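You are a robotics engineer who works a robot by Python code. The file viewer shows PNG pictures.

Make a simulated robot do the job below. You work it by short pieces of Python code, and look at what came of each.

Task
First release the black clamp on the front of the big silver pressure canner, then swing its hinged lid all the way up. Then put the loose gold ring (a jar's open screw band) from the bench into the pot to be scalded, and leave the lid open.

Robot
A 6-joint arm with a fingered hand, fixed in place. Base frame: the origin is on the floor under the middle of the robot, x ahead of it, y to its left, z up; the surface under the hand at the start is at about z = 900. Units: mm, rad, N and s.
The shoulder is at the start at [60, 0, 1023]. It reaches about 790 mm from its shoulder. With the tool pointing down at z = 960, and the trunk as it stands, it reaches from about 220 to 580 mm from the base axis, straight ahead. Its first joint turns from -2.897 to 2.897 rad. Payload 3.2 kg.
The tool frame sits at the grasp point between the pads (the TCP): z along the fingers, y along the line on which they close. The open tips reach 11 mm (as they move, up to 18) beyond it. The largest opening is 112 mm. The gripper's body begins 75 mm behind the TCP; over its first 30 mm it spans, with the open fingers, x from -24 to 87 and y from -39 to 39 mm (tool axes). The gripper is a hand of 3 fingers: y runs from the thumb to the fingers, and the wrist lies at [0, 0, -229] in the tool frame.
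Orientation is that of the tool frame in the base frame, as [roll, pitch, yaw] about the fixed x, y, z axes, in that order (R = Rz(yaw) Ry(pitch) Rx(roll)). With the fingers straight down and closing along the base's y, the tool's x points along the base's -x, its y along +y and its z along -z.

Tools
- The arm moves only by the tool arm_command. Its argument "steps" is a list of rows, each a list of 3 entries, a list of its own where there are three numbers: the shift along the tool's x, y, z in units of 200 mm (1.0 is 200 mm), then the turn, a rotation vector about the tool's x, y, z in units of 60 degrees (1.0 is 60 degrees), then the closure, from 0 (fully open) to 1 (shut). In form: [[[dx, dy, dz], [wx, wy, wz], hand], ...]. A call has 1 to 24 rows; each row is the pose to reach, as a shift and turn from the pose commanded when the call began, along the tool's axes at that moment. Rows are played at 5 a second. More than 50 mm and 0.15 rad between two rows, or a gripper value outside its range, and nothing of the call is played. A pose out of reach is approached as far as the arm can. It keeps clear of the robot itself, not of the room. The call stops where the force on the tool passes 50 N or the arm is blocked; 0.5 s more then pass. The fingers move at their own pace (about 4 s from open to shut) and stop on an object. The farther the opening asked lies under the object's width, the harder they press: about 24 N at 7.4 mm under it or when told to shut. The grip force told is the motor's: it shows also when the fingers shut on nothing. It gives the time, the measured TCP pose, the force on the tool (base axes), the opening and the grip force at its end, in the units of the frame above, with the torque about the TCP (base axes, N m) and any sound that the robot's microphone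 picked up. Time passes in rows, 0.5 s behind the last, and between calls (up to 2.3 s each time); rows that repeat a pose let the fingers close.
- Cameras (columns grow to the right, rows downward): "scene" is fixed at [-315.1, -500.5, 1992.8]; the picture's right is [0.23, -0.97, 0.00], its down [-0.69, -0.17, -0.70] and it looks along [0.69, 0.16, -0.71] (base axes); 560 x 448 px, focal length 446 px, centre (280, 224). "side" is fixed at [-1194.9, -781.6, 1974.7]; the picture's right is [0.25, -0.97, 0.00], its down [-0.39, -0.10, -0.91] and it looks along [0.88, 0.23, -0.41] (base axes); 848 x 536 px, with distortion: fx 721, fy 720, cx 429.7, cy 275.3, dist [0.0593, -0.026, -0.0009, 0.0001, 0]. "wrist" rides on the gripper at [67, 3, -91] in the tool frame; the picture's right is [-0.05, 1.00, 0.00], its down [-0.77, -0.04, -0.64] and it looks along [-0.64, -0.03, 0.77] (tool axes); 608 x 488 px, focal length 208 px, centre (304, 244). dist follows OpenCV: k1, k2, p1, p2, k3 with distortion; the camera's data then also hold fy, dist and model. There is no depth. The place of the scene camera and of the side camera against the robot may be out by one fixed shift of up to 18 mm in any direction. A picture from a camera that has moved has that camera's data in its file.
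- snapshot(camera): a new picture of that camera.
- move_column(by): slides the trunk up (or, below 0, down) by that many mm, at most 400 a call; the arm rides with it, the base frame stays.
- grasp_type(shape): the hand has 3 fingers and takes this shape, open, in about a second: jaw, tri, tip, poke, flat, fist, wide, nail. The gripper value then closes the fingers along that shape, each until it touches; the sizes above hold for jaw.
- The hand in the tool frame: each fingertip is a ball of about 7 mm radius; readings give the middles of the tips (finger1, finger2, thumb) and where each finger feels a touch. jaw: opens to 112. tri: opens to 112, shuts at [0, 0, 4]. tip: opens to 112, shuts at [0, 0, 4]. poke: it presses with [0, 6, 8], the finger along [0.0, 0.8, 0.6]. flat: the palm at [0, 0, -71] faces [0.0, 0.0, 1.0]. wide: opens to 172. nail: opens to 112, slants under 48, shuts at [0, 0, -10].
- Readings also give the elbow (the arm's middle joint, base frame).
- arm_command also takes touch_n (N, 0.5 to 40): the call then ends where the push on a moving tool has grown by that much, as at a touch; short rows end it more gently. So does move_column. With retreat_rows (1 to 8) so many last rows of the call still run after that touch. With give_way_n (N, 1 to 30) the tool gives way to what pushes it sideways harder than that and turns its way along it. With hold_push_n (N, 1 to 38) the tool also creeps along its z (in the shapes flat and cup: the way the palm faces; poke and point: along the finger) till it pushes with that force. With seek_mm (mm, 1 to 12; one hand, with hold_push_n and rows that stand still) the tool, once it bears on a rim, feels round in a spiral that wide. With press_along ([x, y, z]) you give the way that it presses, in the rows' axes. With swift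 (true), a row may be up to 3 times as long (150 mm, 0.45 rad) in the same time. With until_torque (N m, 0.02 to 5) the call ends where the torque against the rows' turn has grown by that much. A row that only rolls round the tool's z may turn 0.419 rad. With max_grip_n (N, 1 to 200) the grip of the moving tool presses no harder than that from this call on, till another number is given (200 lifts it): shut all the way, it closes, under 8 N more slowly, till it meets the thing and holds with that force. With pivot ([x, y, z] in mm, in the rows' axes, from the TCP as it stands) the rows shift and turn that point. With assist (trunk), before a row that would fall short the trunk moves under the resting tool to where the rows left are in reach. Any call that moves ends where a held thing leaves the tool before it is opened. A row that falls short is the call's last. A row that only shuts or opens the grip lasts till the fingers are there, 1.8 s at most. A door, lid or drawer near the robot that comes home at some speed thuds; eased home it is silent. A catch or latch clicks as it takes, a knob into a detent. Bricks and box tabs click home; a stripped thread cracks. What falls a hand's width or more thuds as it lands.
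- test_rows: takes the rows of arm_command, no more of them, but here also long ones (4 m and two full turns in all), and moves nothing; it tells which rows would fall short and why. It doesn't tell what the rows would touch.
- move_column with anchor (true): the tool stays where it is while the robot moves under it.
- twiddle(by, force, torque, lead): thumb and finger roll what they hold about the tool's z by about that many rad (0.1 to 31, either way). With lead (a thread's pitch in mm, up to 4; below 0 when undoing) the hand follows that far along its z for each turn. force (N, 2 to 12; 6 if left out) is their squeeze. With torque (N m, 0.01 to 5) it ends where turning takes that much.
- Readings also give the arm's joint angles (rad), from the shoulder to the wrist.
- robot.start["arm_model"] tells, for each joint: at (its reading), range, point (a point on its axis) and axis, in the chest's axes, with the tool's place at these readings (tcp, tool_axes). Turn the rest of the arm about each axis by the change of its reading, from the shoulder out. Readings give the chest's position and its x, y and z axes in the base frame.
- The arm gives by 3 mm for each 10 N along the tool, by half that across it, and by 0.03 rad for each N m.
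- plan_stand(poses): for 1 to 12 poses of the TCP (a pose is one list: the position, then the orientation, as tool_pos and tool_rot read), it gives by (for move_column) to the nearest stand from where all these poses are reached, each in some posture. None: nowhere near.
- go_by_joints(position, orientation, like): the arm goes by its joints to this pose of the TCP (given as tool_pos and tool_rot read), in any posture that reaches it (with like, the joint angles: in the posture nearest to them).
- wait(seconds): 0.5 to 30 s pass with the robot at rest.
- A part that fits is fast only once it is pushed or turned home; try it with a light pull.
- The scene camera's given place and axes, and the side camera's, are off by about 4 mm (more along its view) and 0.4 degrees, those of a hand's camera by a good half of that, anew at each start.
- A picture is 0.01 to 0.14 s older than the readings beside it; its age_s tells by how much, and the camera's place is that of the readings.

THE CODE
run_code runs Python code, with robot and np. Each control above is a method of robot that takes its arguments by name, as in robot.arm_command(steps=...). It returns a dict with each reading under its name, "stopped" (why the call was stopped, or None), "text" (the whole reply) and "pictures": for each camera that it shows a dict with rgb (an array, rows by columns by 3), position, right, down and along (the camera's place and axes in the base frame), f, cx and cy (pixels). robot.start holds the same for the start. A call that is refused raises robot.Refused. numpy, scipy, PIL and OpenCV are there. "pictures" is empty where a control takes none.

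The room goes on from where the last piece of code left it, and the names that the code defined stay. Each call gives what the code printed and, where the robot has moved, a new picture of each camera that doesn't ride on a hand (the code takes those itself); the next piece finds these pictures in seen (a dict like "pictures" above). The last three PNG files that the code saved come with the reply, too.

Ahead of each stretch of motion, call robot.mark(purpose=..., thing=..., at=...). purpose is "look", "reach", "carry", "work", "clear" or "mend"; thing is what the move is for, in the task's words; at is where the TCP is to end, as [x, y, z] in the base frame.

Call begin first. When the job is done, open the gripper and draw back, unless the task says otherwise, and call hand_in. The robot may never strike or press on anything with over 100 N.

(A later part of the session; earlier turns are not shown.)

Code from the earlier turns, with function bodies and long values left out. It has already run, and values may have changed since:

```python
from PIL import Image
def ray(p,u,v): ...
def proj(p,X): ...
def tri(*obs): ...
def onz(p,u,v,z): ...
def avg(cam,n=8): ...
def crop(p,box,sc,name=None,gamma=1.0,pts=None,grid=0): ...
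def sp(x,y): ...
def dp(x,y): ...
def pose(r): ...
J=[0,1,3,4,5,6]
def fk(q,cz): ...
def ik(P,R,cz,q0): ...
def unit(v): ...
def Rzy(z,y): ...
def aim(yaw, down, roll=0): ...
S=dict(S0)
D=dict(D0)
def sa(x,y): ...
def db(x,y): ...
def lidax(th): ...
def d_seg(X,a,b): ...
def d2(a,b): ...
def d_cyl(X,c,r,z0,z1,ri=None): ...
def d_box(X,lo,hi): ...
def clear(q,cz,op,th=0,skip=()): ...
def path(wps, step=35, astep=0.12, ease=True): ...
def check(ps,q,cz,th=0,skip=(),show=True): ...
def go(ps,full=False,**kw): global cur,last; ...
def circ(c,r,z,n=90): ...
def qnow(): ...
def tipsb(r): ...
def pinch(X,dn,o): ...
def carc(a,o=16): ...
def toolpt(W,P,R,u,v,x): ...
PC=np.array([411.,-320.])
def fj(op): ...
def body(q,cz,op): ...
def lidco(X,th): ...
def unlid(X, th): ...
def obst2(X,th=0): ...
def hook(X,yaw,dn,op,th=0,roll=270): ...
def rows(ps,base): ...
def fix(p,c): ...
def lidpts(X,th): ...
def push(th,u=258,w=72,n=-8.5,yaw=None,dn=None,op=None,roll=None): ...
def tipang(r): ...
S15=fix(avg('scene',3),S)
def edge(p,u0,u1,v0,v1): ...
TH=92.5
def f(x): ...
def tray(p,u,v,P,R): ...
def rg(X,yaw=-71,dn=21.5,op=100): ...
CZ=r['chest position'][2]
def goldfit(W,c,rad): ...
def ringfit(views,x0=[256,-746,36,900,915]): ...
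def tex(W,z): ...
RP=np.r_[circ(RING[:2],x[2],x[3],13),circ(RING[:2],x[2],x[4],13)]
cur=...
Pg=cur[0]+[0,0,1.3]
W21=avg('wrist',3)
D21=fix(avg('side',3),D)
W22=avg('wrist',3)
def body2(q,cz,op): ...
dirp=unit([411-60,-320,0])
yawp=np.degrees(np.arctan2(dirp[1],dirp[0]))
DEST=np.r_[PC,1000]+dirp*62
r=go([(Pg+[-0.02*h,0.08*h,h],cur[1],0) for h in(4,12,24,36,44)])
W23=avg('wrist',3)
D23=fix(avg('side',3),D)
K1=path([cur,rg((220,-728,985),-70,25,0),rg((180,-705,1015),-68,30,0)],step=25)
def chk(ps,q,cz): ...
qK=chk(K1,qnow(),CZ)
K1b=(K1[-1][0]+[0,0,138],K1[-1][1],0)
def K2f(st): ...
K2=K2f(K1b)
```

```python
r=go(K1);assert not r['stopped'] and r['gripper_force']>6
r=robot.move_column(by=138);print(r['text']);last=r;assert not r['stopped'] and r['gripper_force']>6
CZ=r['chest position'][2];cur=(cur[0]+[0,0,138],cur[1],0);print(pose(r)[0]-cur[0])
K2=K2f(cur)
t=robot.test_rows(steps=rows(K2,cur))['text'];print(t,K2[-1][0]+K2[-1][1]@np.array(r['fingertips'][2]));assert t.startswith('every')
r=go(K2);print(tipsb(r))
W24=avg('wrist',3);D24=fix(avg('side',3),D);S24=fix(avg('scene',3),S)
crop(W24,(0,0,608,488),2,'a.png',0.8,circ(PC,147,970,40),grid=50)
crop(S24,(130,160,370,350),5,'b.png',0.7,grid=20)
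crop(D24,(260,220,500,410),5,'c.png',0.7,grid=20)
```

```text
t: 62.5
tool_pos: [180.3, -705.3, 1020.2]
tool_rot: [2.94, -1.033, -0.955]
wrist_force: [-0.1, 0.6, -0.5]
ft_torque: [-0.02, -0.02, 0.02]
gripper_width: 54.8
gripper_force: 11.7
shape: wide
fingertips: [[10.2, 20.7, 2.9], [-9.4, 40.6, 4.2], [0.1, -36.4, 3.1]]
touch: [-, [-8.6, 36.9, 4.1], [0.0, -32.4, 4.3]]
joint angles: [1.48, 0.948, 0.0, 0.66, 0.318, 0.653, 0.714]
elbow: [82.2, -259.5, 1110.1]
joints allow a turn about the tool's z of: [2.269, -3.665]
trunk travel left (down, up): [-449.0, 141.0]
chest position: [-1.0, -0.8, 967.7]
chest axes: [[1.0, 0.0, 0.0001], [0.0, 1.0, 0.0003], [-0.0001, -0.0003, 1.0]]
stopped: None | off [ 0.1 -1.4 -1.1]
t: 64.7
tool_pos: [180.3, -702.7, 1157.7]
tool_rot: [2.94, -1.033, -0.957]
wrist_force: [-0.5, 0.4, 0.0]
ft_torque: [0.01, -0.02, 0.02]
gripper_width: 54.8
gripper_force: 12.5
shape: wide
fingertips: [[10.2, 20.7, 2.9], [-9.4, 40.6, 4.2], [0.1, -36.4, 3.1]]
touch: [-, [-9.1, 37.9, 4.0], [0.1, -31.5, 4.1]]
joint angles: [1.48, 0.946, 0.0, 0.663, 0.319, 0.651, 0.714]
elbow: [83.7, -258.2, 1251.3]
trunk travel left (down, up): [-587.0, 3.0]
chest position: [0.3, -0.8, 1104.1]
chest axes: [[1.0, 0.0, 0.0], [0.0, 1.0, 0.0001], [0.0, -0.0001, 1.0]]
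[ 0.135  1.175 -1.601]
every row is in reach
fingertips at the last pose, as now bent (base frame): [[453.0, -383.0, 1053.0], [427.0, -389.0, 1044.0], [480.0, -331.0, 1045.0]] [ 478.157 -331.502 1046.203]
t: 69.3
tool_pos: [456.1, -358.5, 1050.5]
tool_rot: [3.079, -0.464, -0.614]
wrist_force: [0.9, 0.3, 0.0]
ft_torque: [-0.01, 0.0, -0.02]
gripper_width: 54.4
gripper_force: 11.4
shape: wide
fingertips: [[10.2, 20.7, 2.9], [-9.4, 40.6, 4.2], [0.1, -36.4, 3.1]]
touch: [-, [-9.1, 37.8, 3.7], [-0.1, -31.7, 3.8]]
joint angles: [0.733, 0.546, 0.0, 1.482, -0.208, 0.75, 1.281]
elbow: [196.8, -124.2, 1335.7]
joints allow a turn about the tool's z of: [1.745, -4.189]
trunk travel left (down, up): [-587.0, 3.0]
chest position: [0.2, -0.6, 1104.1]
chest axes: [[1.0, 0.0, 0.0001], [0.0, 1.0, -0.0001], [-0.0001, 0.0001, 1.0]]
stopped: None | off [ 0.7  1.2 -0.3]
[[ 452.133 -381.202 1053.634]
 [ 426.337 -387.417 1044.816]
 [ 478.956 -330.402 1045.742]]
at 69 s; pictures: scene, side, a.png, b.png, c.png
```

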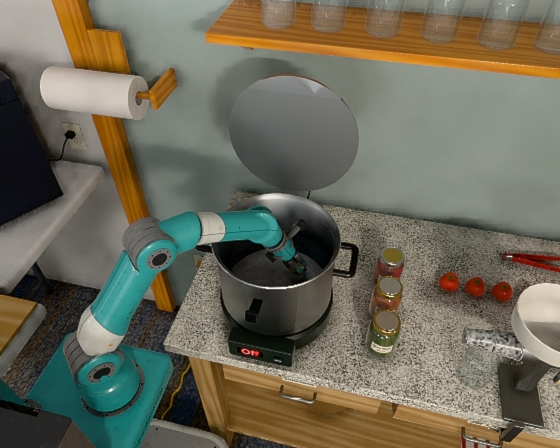

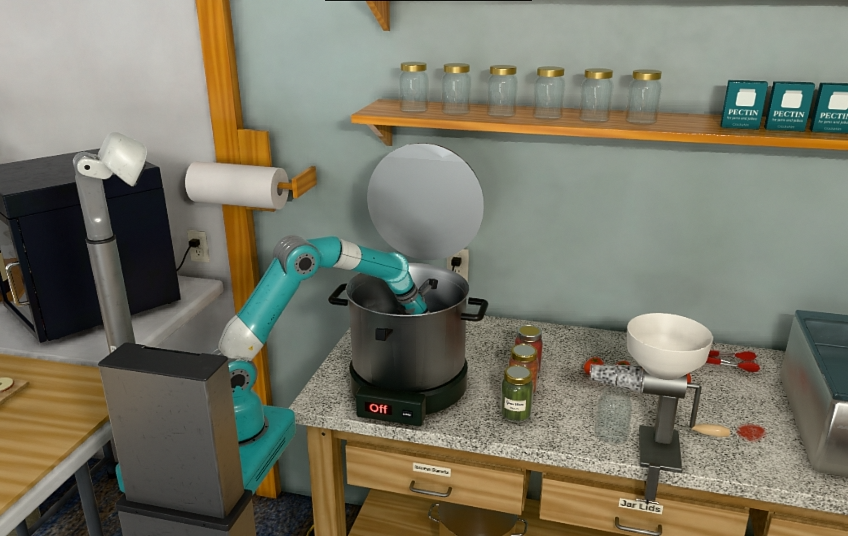

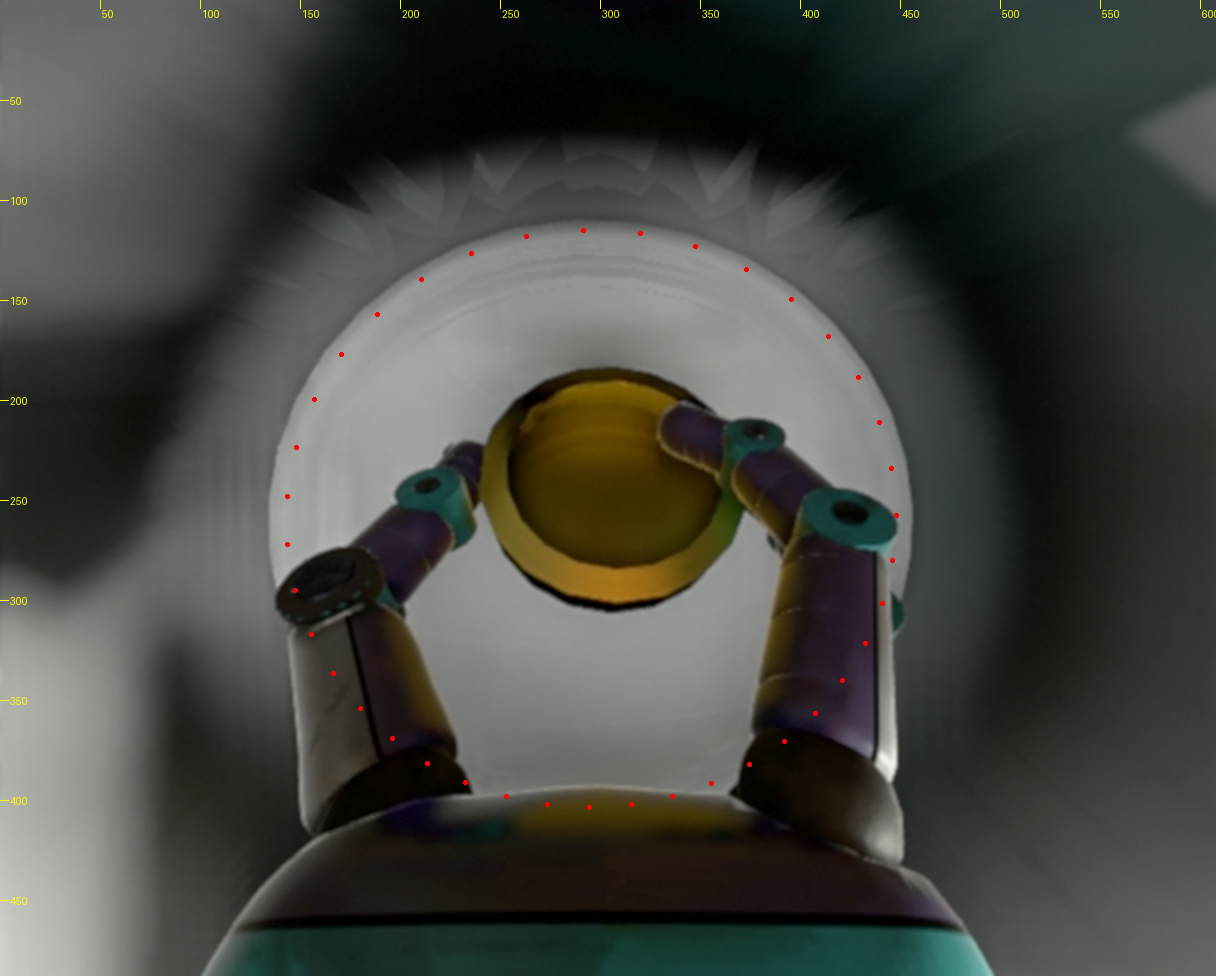

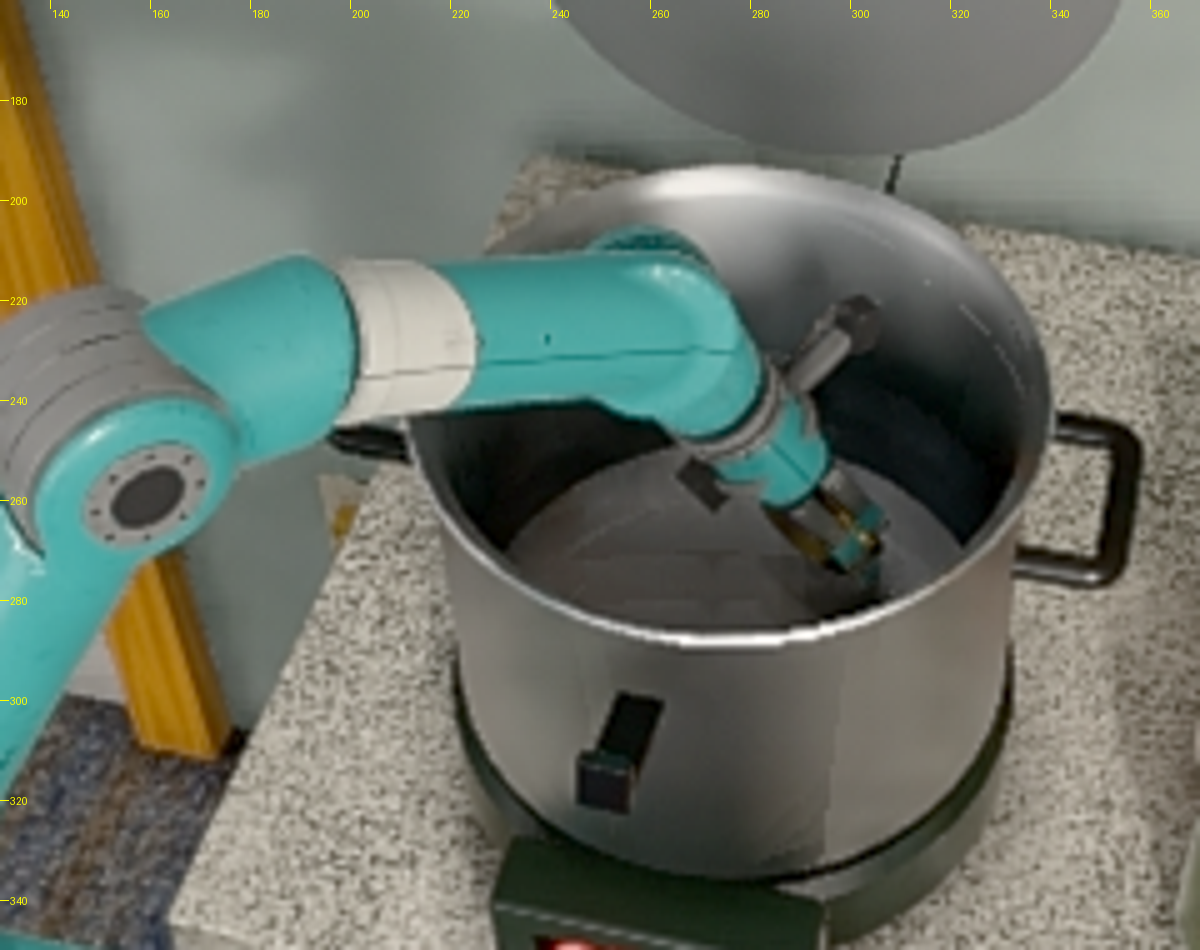

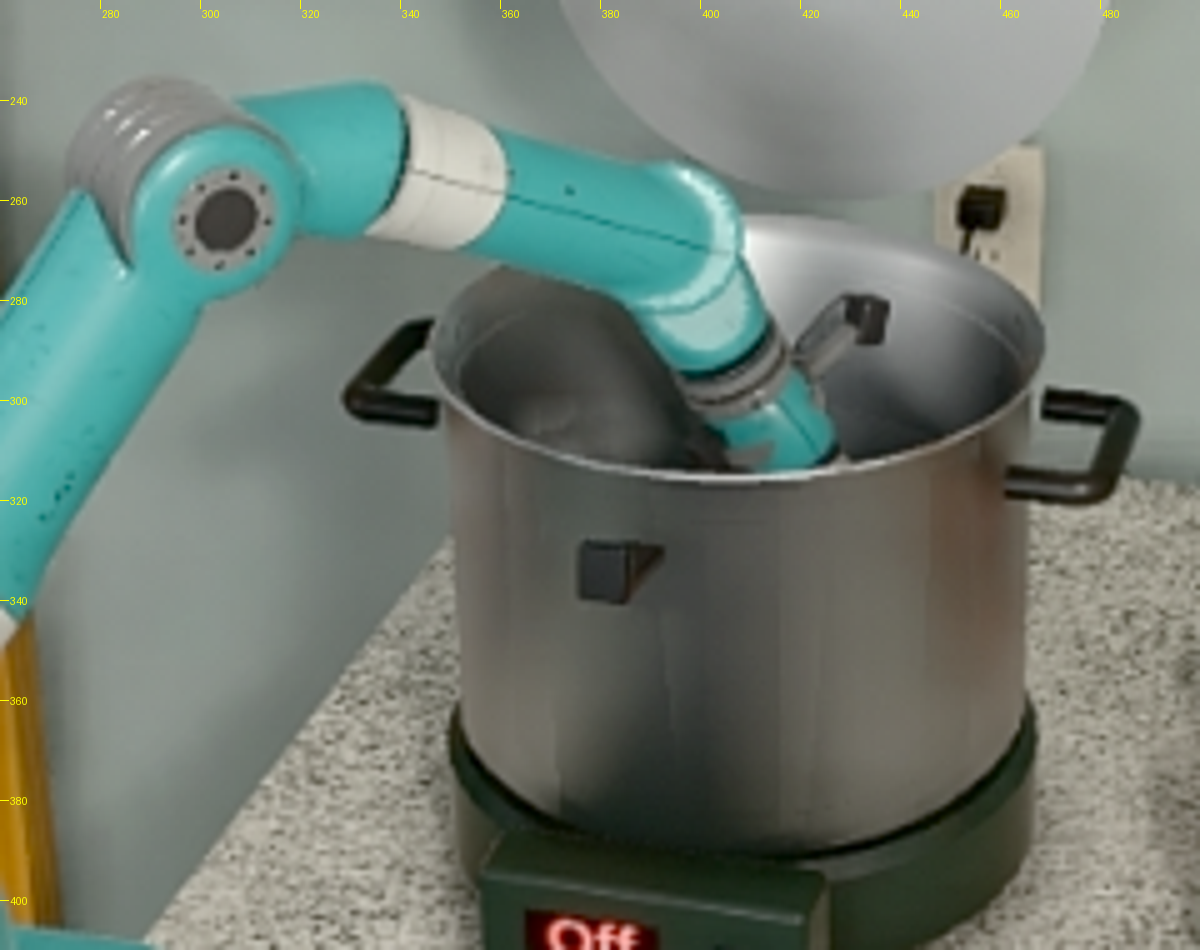

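```python
zs=[1040,1030,1020,1012,1007,1003,999,995,991,988]
ps=[rg(np.r_[PC,z]+dirp*np.interp(z,[988,1007,1045],[60,66,57]),yawp,63,0) for z in zs]
q=chk(ps,qnow(),CZ)
r=go(ps,touch_n=2.5);print(tipsb(r))
if r['stopped']: cur=(cur[0],ps[0][1],0)
W25=avg('wrist',3)
crop(W25,(0,0,608,488),2,'a.png',0.7,circ(PC,147,976,40),grid=50)
```

```text
0 [ 456. -361. 1046.] [ 0.74  0.55  1.5  -0.19  0.72  1.27] err 0.0 [(43, 'pot', 'cam'), (73, 'hR', 'cam'), (83, 'lid', 'cam')]
1 [ 458. -362. 1036.] [ 0.74  0.57  1.5  -0.18  0.69  1.28] err 0.0 [(40, 'pot', 'cam'), (70, 'hR', 'cam'), (85, 'lid', 'cam')]
2 [ 460. -364. 1026.] [ 0.74  0.59  1.51 -0.17  0.67  1.29] err 0.0 [(38, 'pot', 'fore'), (68, 'hR', 'cam'), (81, 'hL', 'fore')]
3 [ 461. -365. 1018.] [ 0.74  0.61  1.51 -0.17  0.64  1.3 ] err 0.0 [(33, 'pot', 'fore'), (67, 'hR', 'cam'), (77, 'hL', 'fore')]
4 [ 462. -366. 1013.] [ 0.74  0.62  1.51 -0.16  0.63  1.3 ] err 0.0 [(31, 'pot', 'fore'), (67, 'hR', 'cam'), (75, 'hL', 'fore')]
5 [ 461. -365. 1009.] [ 0.74  0.62  1.52 -0.16  0.61  1.3 ] err 0.0 [(28, 'pot', 'fore'), (69, 'hR', 'cam'), (72, 'hL', 'fore')]
6 [ 460. -364. 1005.] [ 0.74  0.62  1.53 -0.15  0.59  1.31] err 0.0 [(25, 'pot', 'fore'), (70, 'hL', 'fore'), (70, 'hR', 'cam')]
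7 [ 459. -363. 1001.] [ 0.74  0.63  1.55 -0.15  0.58  1.31] err 0.0 [(22, 'pot', 'fore'), (67, 'hL', 'fore'), (71, 'hR', 'cam')]
8 [ 458. -362.  997.] [ 0.74  0.63  1.56 -0.15  0.56  1.32] err 0.0 [(19, 'pot', 'thumb'), (64, 'hL', 'fore'), (73, 'hR', 'cam')]
9 [ 458. -362.  994.] [ 0.74  0.63  1.57 -0.14  0.55  1.32] err 0.0 [(16, 'pot', 'thumb'), (62, 'hL', 'fore'), (73, 'clamp', 'fore')]
t: 72.0
tool_pos: [462.1, -363.9, 1005.9]
tool_rot: [3.079, -0.464, -0.614]
wrist_force: [-0.1, -0.1, 0.8]
ft_torque: [0.0, 0.01, -0.02]
gripper_width: 54.1
gripper_force: 11.8
shape: wide
fingertips: [[10.2, 20.7, 2.9], [-9.8, 42.3, 3.6], [-0.3, -36.1, 3.3]]
touch: [-, [-8.4, 38.6, 4.5], [0.2, -30.8, 3.9]]
joint angles: [0.733, 0.63, 0.0, 1.515, -0.175, 0.613, 1.323]
elbow: [208.5, -135.1, 1322.8]
joints allow a turn about the tool's z of: [1.571, -4.189]
trunk travel left (down, up): [-587.0, 3.0]
chest position: [0.3, -0.7, 1104.1]
chest axes: [[1.0, 0.0, 0.0], [0.0, 1.0, 0.0], [0.0, 0.0, 1.0]]
stopped in row 9: the force on the tool changed by as much as was asked; the commanded pose now lies on the row's line, as far along as the tool got
stopped: stopped in row 9: the force on the tool changed by as much as was asked; the commanded pose now lies on the row's line, as far along as the tool got | off [ 4.4 -2.1 12.1]
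[[ 458.133 -386.602 1009.034]
 [ 430.83  -393.785 1000.667]
 [ 484.55  -335.897 1000.801]]
at 72 s; pictures: scene, side, a.png
```

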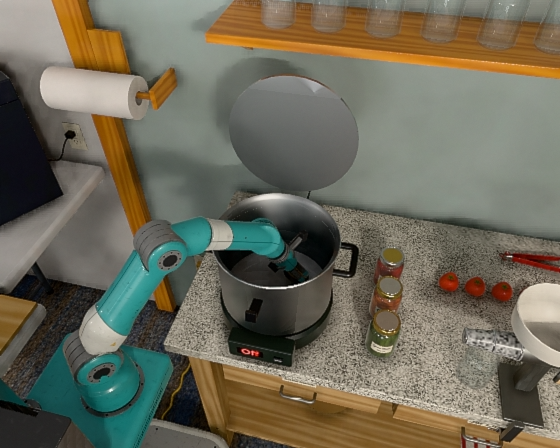

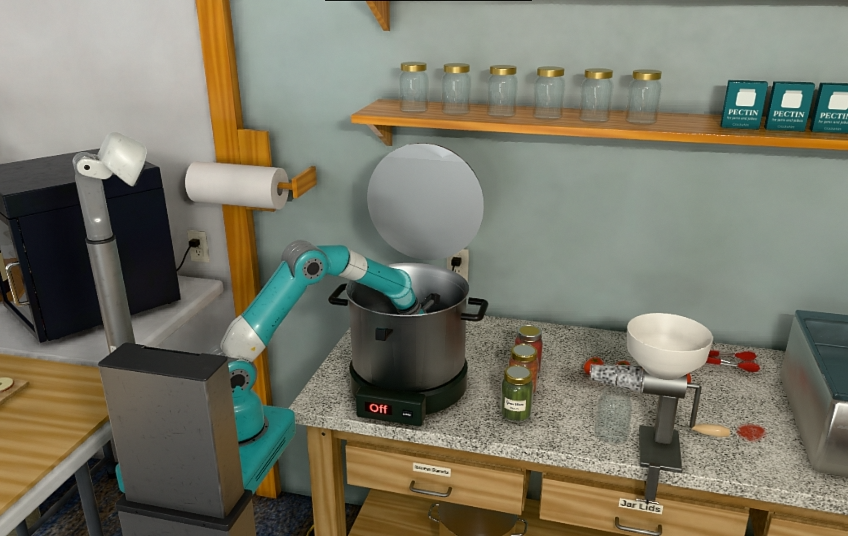

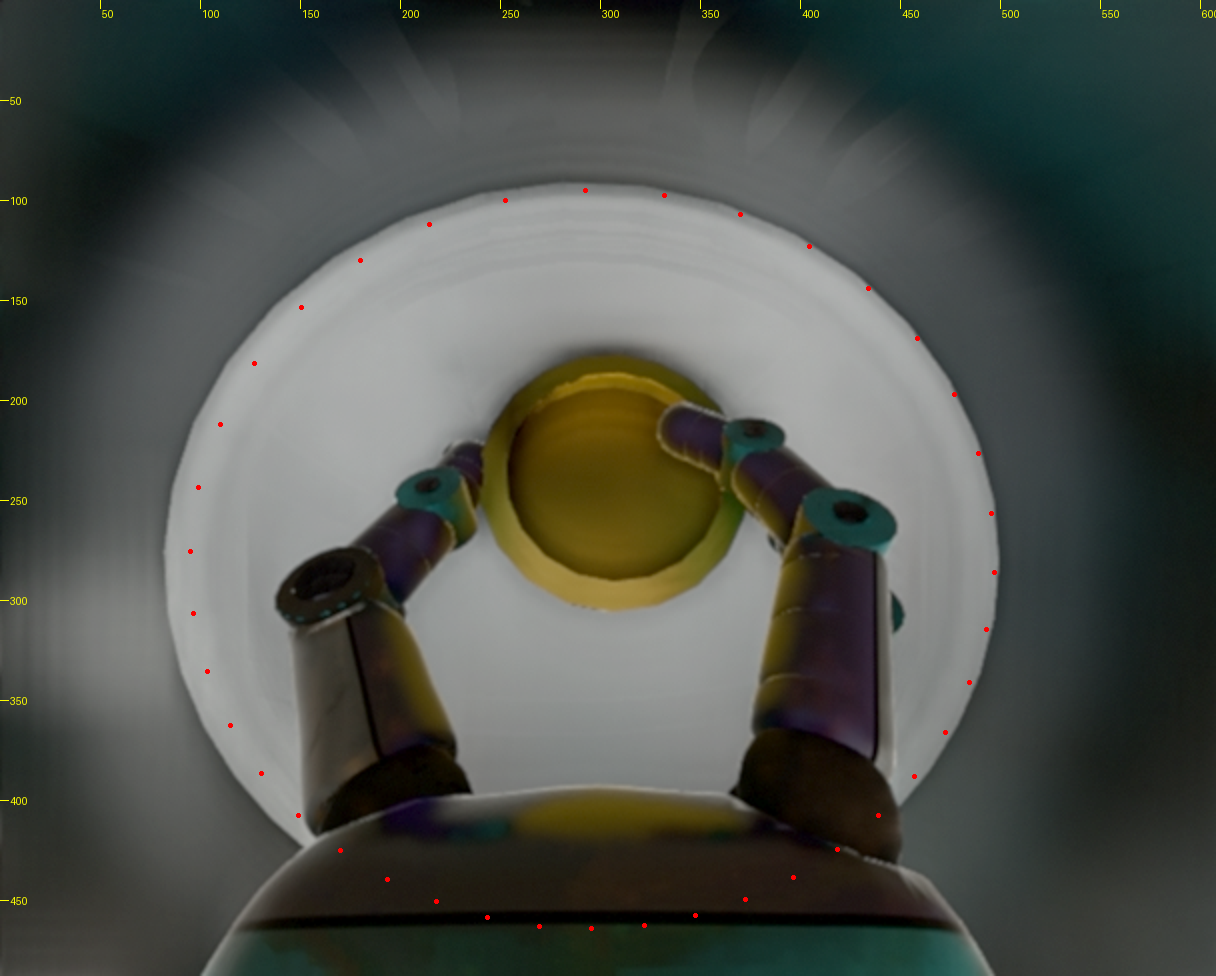

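```python
END=rg((300,-205,1320),yawp,58,94)
robot.mark(purpose='clear',thing='gold ring',at=END[0].tolist())
r=go([(cur[0],cur[1],94)]);print(tipsb(r))
W26=avg('wrist',3)
crop(W26,(0,0,608,488),2,'a.png',0.7,grid=50)
M=path([cur,rg(np.r_[PC,1050]+dirp*55,yawp,63,94),rg(np.r_[PC,1170]+dirp*10,yawp,63,94),rg(np.r_[PC,1270]-dirp*65,yawp,61,94),END],step=36)
q=check(M,qnow(),CZ,TH);print(robot.test_rows(steps=rows(M,cur))['text'])
```

```text
t: 73.7
tool_pos: [461.8, -364.0, 1005.8]
tool_rot: [3.079, -0.464, -0.614]
wrist_force: [0.7, -0.7, 0.0]
mean force: [0.1, -0.04, 0.04]
ft_torque: [0.01, -0.01, -0.02]
gripper_width: 94.4
gripper_force: 0.0
shape: wide
fingertips: [[10.0, 53.6, 5.0], [-10.4, 53.4, 3.8], [0.0, -55.3, 4.2]]
joint angles: [0.735, 0.63, 0.0, 1.515, -0.173, 0.613, 1.321]
elbow: [208.5, -135.1, 1322.8]
joints allow a turn about the tool's z of: [1.571, -4.189]
trunk travel left (down, up): [-587.0, 3.0]
chest position: [0.3, -0.7, 1104.1]
chest axes: [[1.0, 0.0, 0.0], [0.0, 1.0, 0.0], [0.0, 0.0, 1.0]]
stopped: None | off [-0.3 -0.1 -0.1]
[[ 438.707 -413.554 1008.811]
 [ 423.521 -402.514 1000.741]
 [ 496.245 -321.076  998.958]]
0 [ 460. -363. 1018.] [ 0.73  0.6   1.52 -0.17  0.64  1.3 ] err 0.0 [(33, 'pot', 'fore'), (69, 'hR', 'cam'), (76, 'hL', 'fore')]
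1 [ 456. -360. 1043.] [ 0.74  0.55  1.5  -0.19  0.71  1.28] err 0.0 [(43, 'pot', 'cam'), (72, 'hR', 'cam'), (84, 'lid', 'cam')]
2 [ 450. -355. 1075.] [ 0.74  0.49  1.48 -0.21  0.81  1.25] err 0.0 [(51, 'pot', 'fing'), (77, 'hR', 'fing'), (84, 'lid', 'cam')]
3 [ 442. -348. 1108.] [ 0.74  0.43  1.46 -0.24  0.92  1.22] err 0.0 [(59, 'pot', 'fing'), (72, 'hR', 'fing'), (93, 'lid', 'cam')]
4 [ 433. -340. 1139.] [ 0.74  0.37  1.43 -0.27  1.02  1.19] err 0.0 [(68, 'pot', 'fing'), (72, 'hR', 'fing'), (99, 'hL', 'thumb')]
5 [ 423. -330. 1170.] [ 0.74  0.31  1.4  -0.31  1.13  1.15] err 0.0 [(76, 'pot', 'fing'), (79, 'hR', 'fing'), (96, 'hL', 'thumb')]
6 [ 411. -319. 1199.] [ 0.74  0.25  1.38 -0.34  1.22  1.12] err 0.0 [(83, 'pot', 'fing'), (96, 'hL', 'thumb'), (97, 'hR', 'fing')]
7 [ 397. -307. 1229.] [ 0.74  0.18  1.36 -0.37  1.31  1.09] err 0.0 [(84, 'pot', 'thumb'), (103, 'hL', 'thumb'), (113, 'clamp', 'fing')]
8 [ 381. -292. 1255.] [ 0.74  0.12  1.35 -0.4   1.4   1.06] err 0.0 [(87, 'pot', 'thumb'), (110, 'clamp', 'fing'), (116, 'hL', 'thumb')]
9 [ 364. -276. 1278.] [ 0.73  0.04  1.35 -0.43  1.47  1.04] err 0.0 [(91, 'pot', 'thumb'), (110, 'clamp', 'fing'), (122, 'hL', 'thumb')]
10 [ 345. -256. 1296.] [ 0.73 -0.04  1.38 -0.45  1.52  1.03] err 0.0 [(96, 'pot', 'thumb'), (114, 'clamp', 'fing'), (130, 'hL', 'thumb')]
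11 [ 325. -234. 1312.] [ 0.71 -0.13  1.42 -0.48  1.57  1.02] err 0.0 [(107, 'pot', 'thumb'), (123, 'clamp', 'fing'), (142, 'hL', 'thumb')]
12 [ 310. -215. 1322.] [ 0.69 -0.21  1.45 -0.5   1.6   1.03] err 0.0 [(117, 'pot', 'thumb'), (134, 'clamp', 'fing'), (153, 'hL', 'thumb')]
13 [ 302. -206. 1326.] [ 0.68 -0.24  1.47 -0.52  1.62  1.03] err 0.0 [(122, 'pot', 'thumb'), (139, 'clamp', 'fing'), (158, 'hL', 'thumb')]
every row is in reach
fingertips at the last pose, as now bent (base frame): [[279.0, -256.0, 1330.0], [265.0, -246.0, 1320.0], [337.0, -164.0, 1319.0]]
at 74 s; pictures: scene, side, a.png
```

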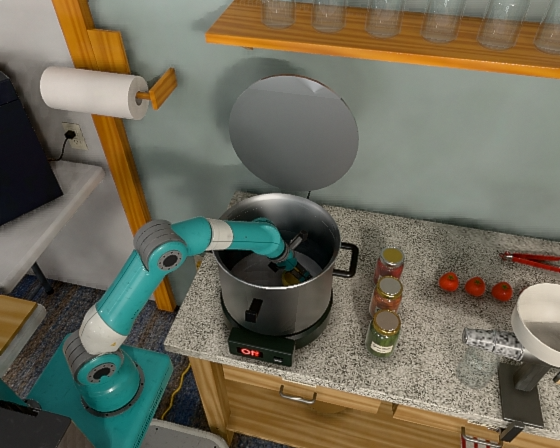

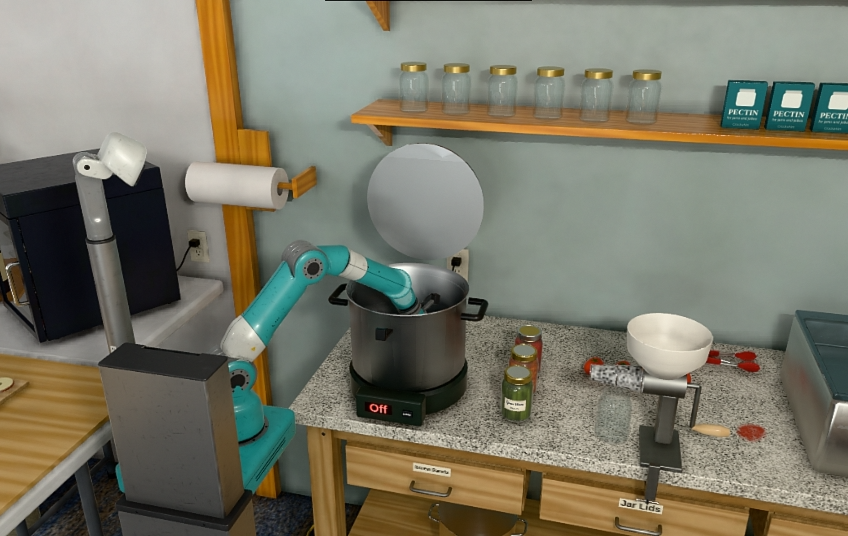

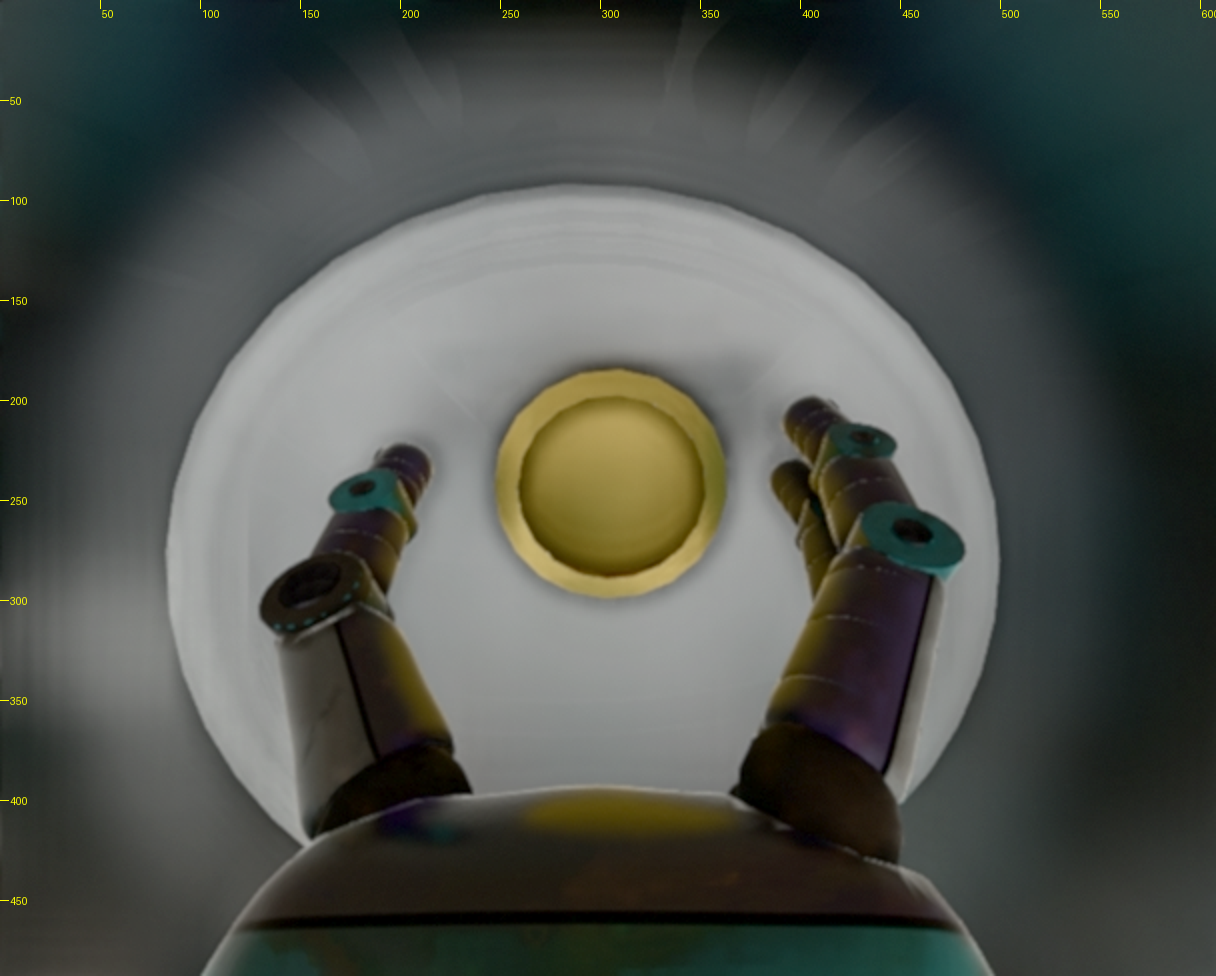

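```python
M=[(p[0],p[1],float(np.interp(i,[4,13],[94,172]))) for i,p in enumerate(M)]
q=qnow();mm=[]
for p in M:
    q,e=ik(p[0],p[1],CZ,q);mm.append(clear(q,CZ,p[2],TH)[0][0])
print(mm);assert min(mm)>25
r=go(M)
W27=avg('wrist',3);S27=fix(avg('scene',4),S);D27=fix(avg('side',4),D)
crop(W27,(0,0,608,488),2,'a.png',0.7,grid=50)
a=crop(S15,(190,60,560,420),2,None,0.8);b=crop(S27,(190,60,560,420),2,None,0.8)
im=Image.new('RGB',(1480,720));im.paste(a,(0,0));im.paste(b,(740,0));im.save('b.png')
print(np.round(edge(S15,282,294,69,81)[:,2]));print(np.round(edge(S27,282,294,69,81)[:,2]))
```

```text
[33, 43, 51, 59, 68, 73, 75, 73, 78, 87, 101, 119, 135, 145]
t: 76.9
tool_pos: [302.3, -206.5, 1324.8]
tool_rot: [3.064, -0.554, -0.605]
wrist_force: [-0.3, 1.4, -0.4]
ft_torque: [-0.02, 0.0, 0.0]
gripper_width: 166.9
gripper_force: 0.1
shape: wide
fingertips: [[9.7, 92.8, -16.8], [-10.0, 92.6, -17.2], [-0.5, -87.6, -13.8]]
joint angles: [0.677, -0.241, 0.0, 1.468, -0.524, 1.62, 1.035]
elbow: [31.8, 22.0, 1399.1]
joints allow a turn about the tool's z of: [1.92, -4.014]
trunk travel left (down, up): [-587.0, 3.0]
chest position: [0.3, -0.6, 1104.1]
chest axes: [[1.0, 0.0, 0.0], [0.0, 1.0, -0.0001], [0.0, 0.0001, 1.0]]
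stopped: None | off [ 0.4 -0.5 -1.2]
[ 69.  71.  70.  68.  64.  43.  56. 124. 124. 121. 120. 119.]
[ 70.  72.  71.  69.  65.  44.  62. 140. 139. 136. 135. 134.]
at 77 s; pictures: scene, side, a.png, b.png
```

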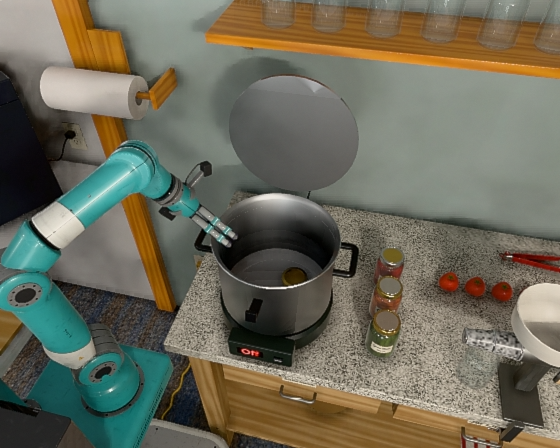

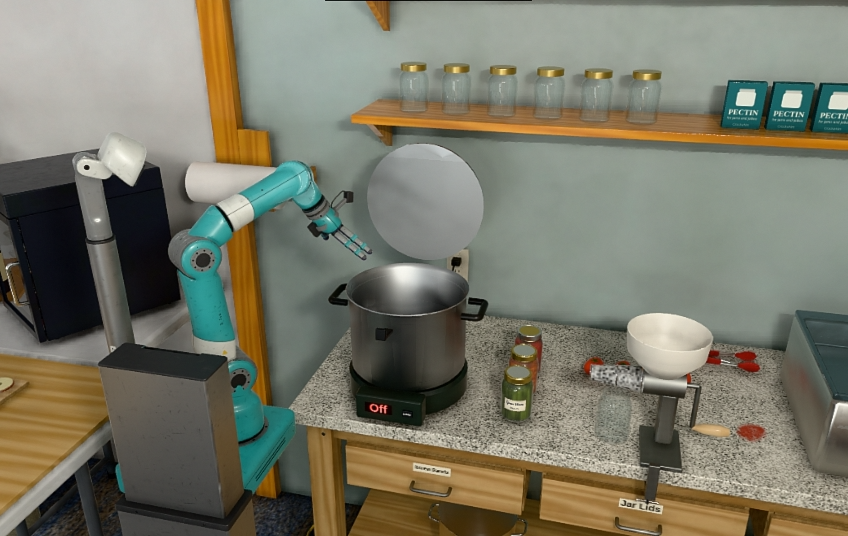

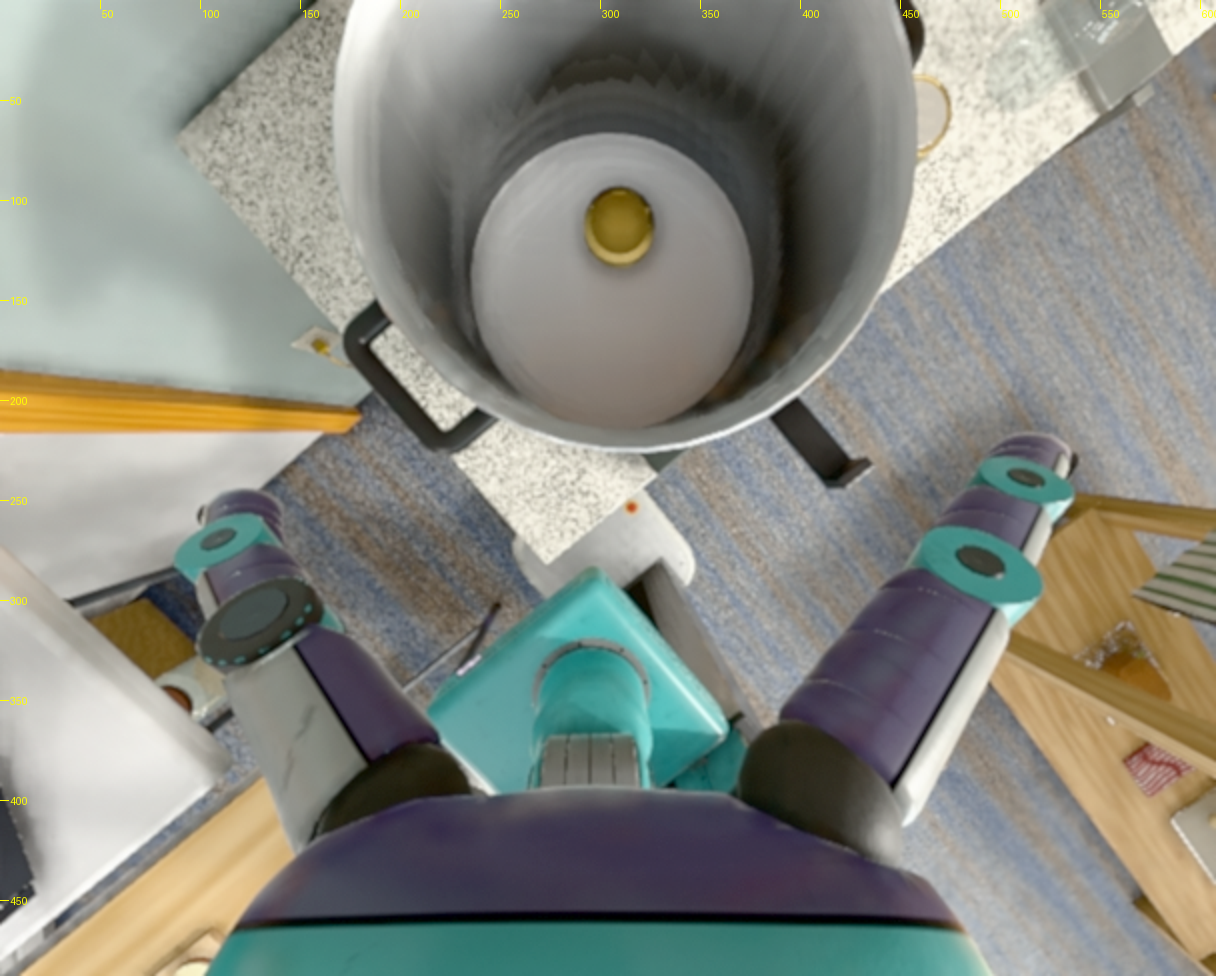

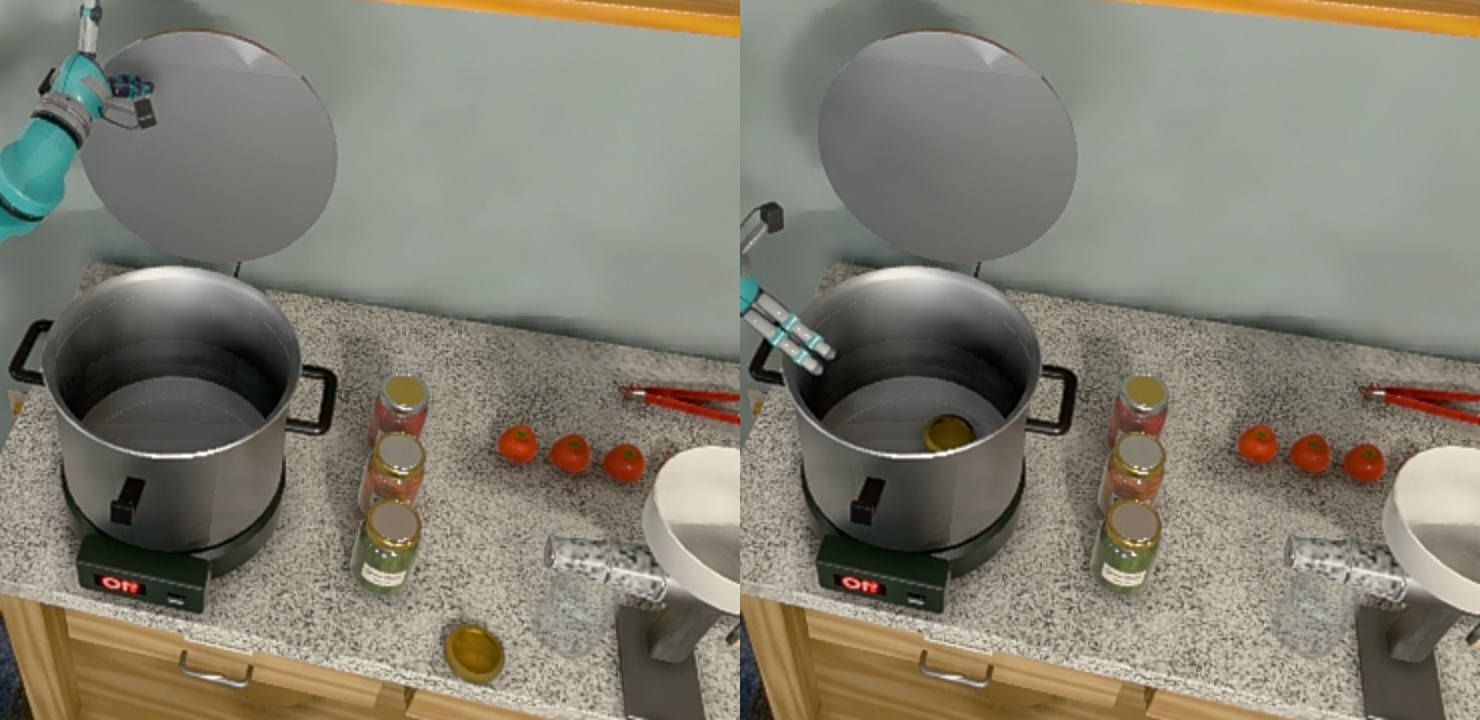

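Request:
hand_in()

```text
Handed in.
```

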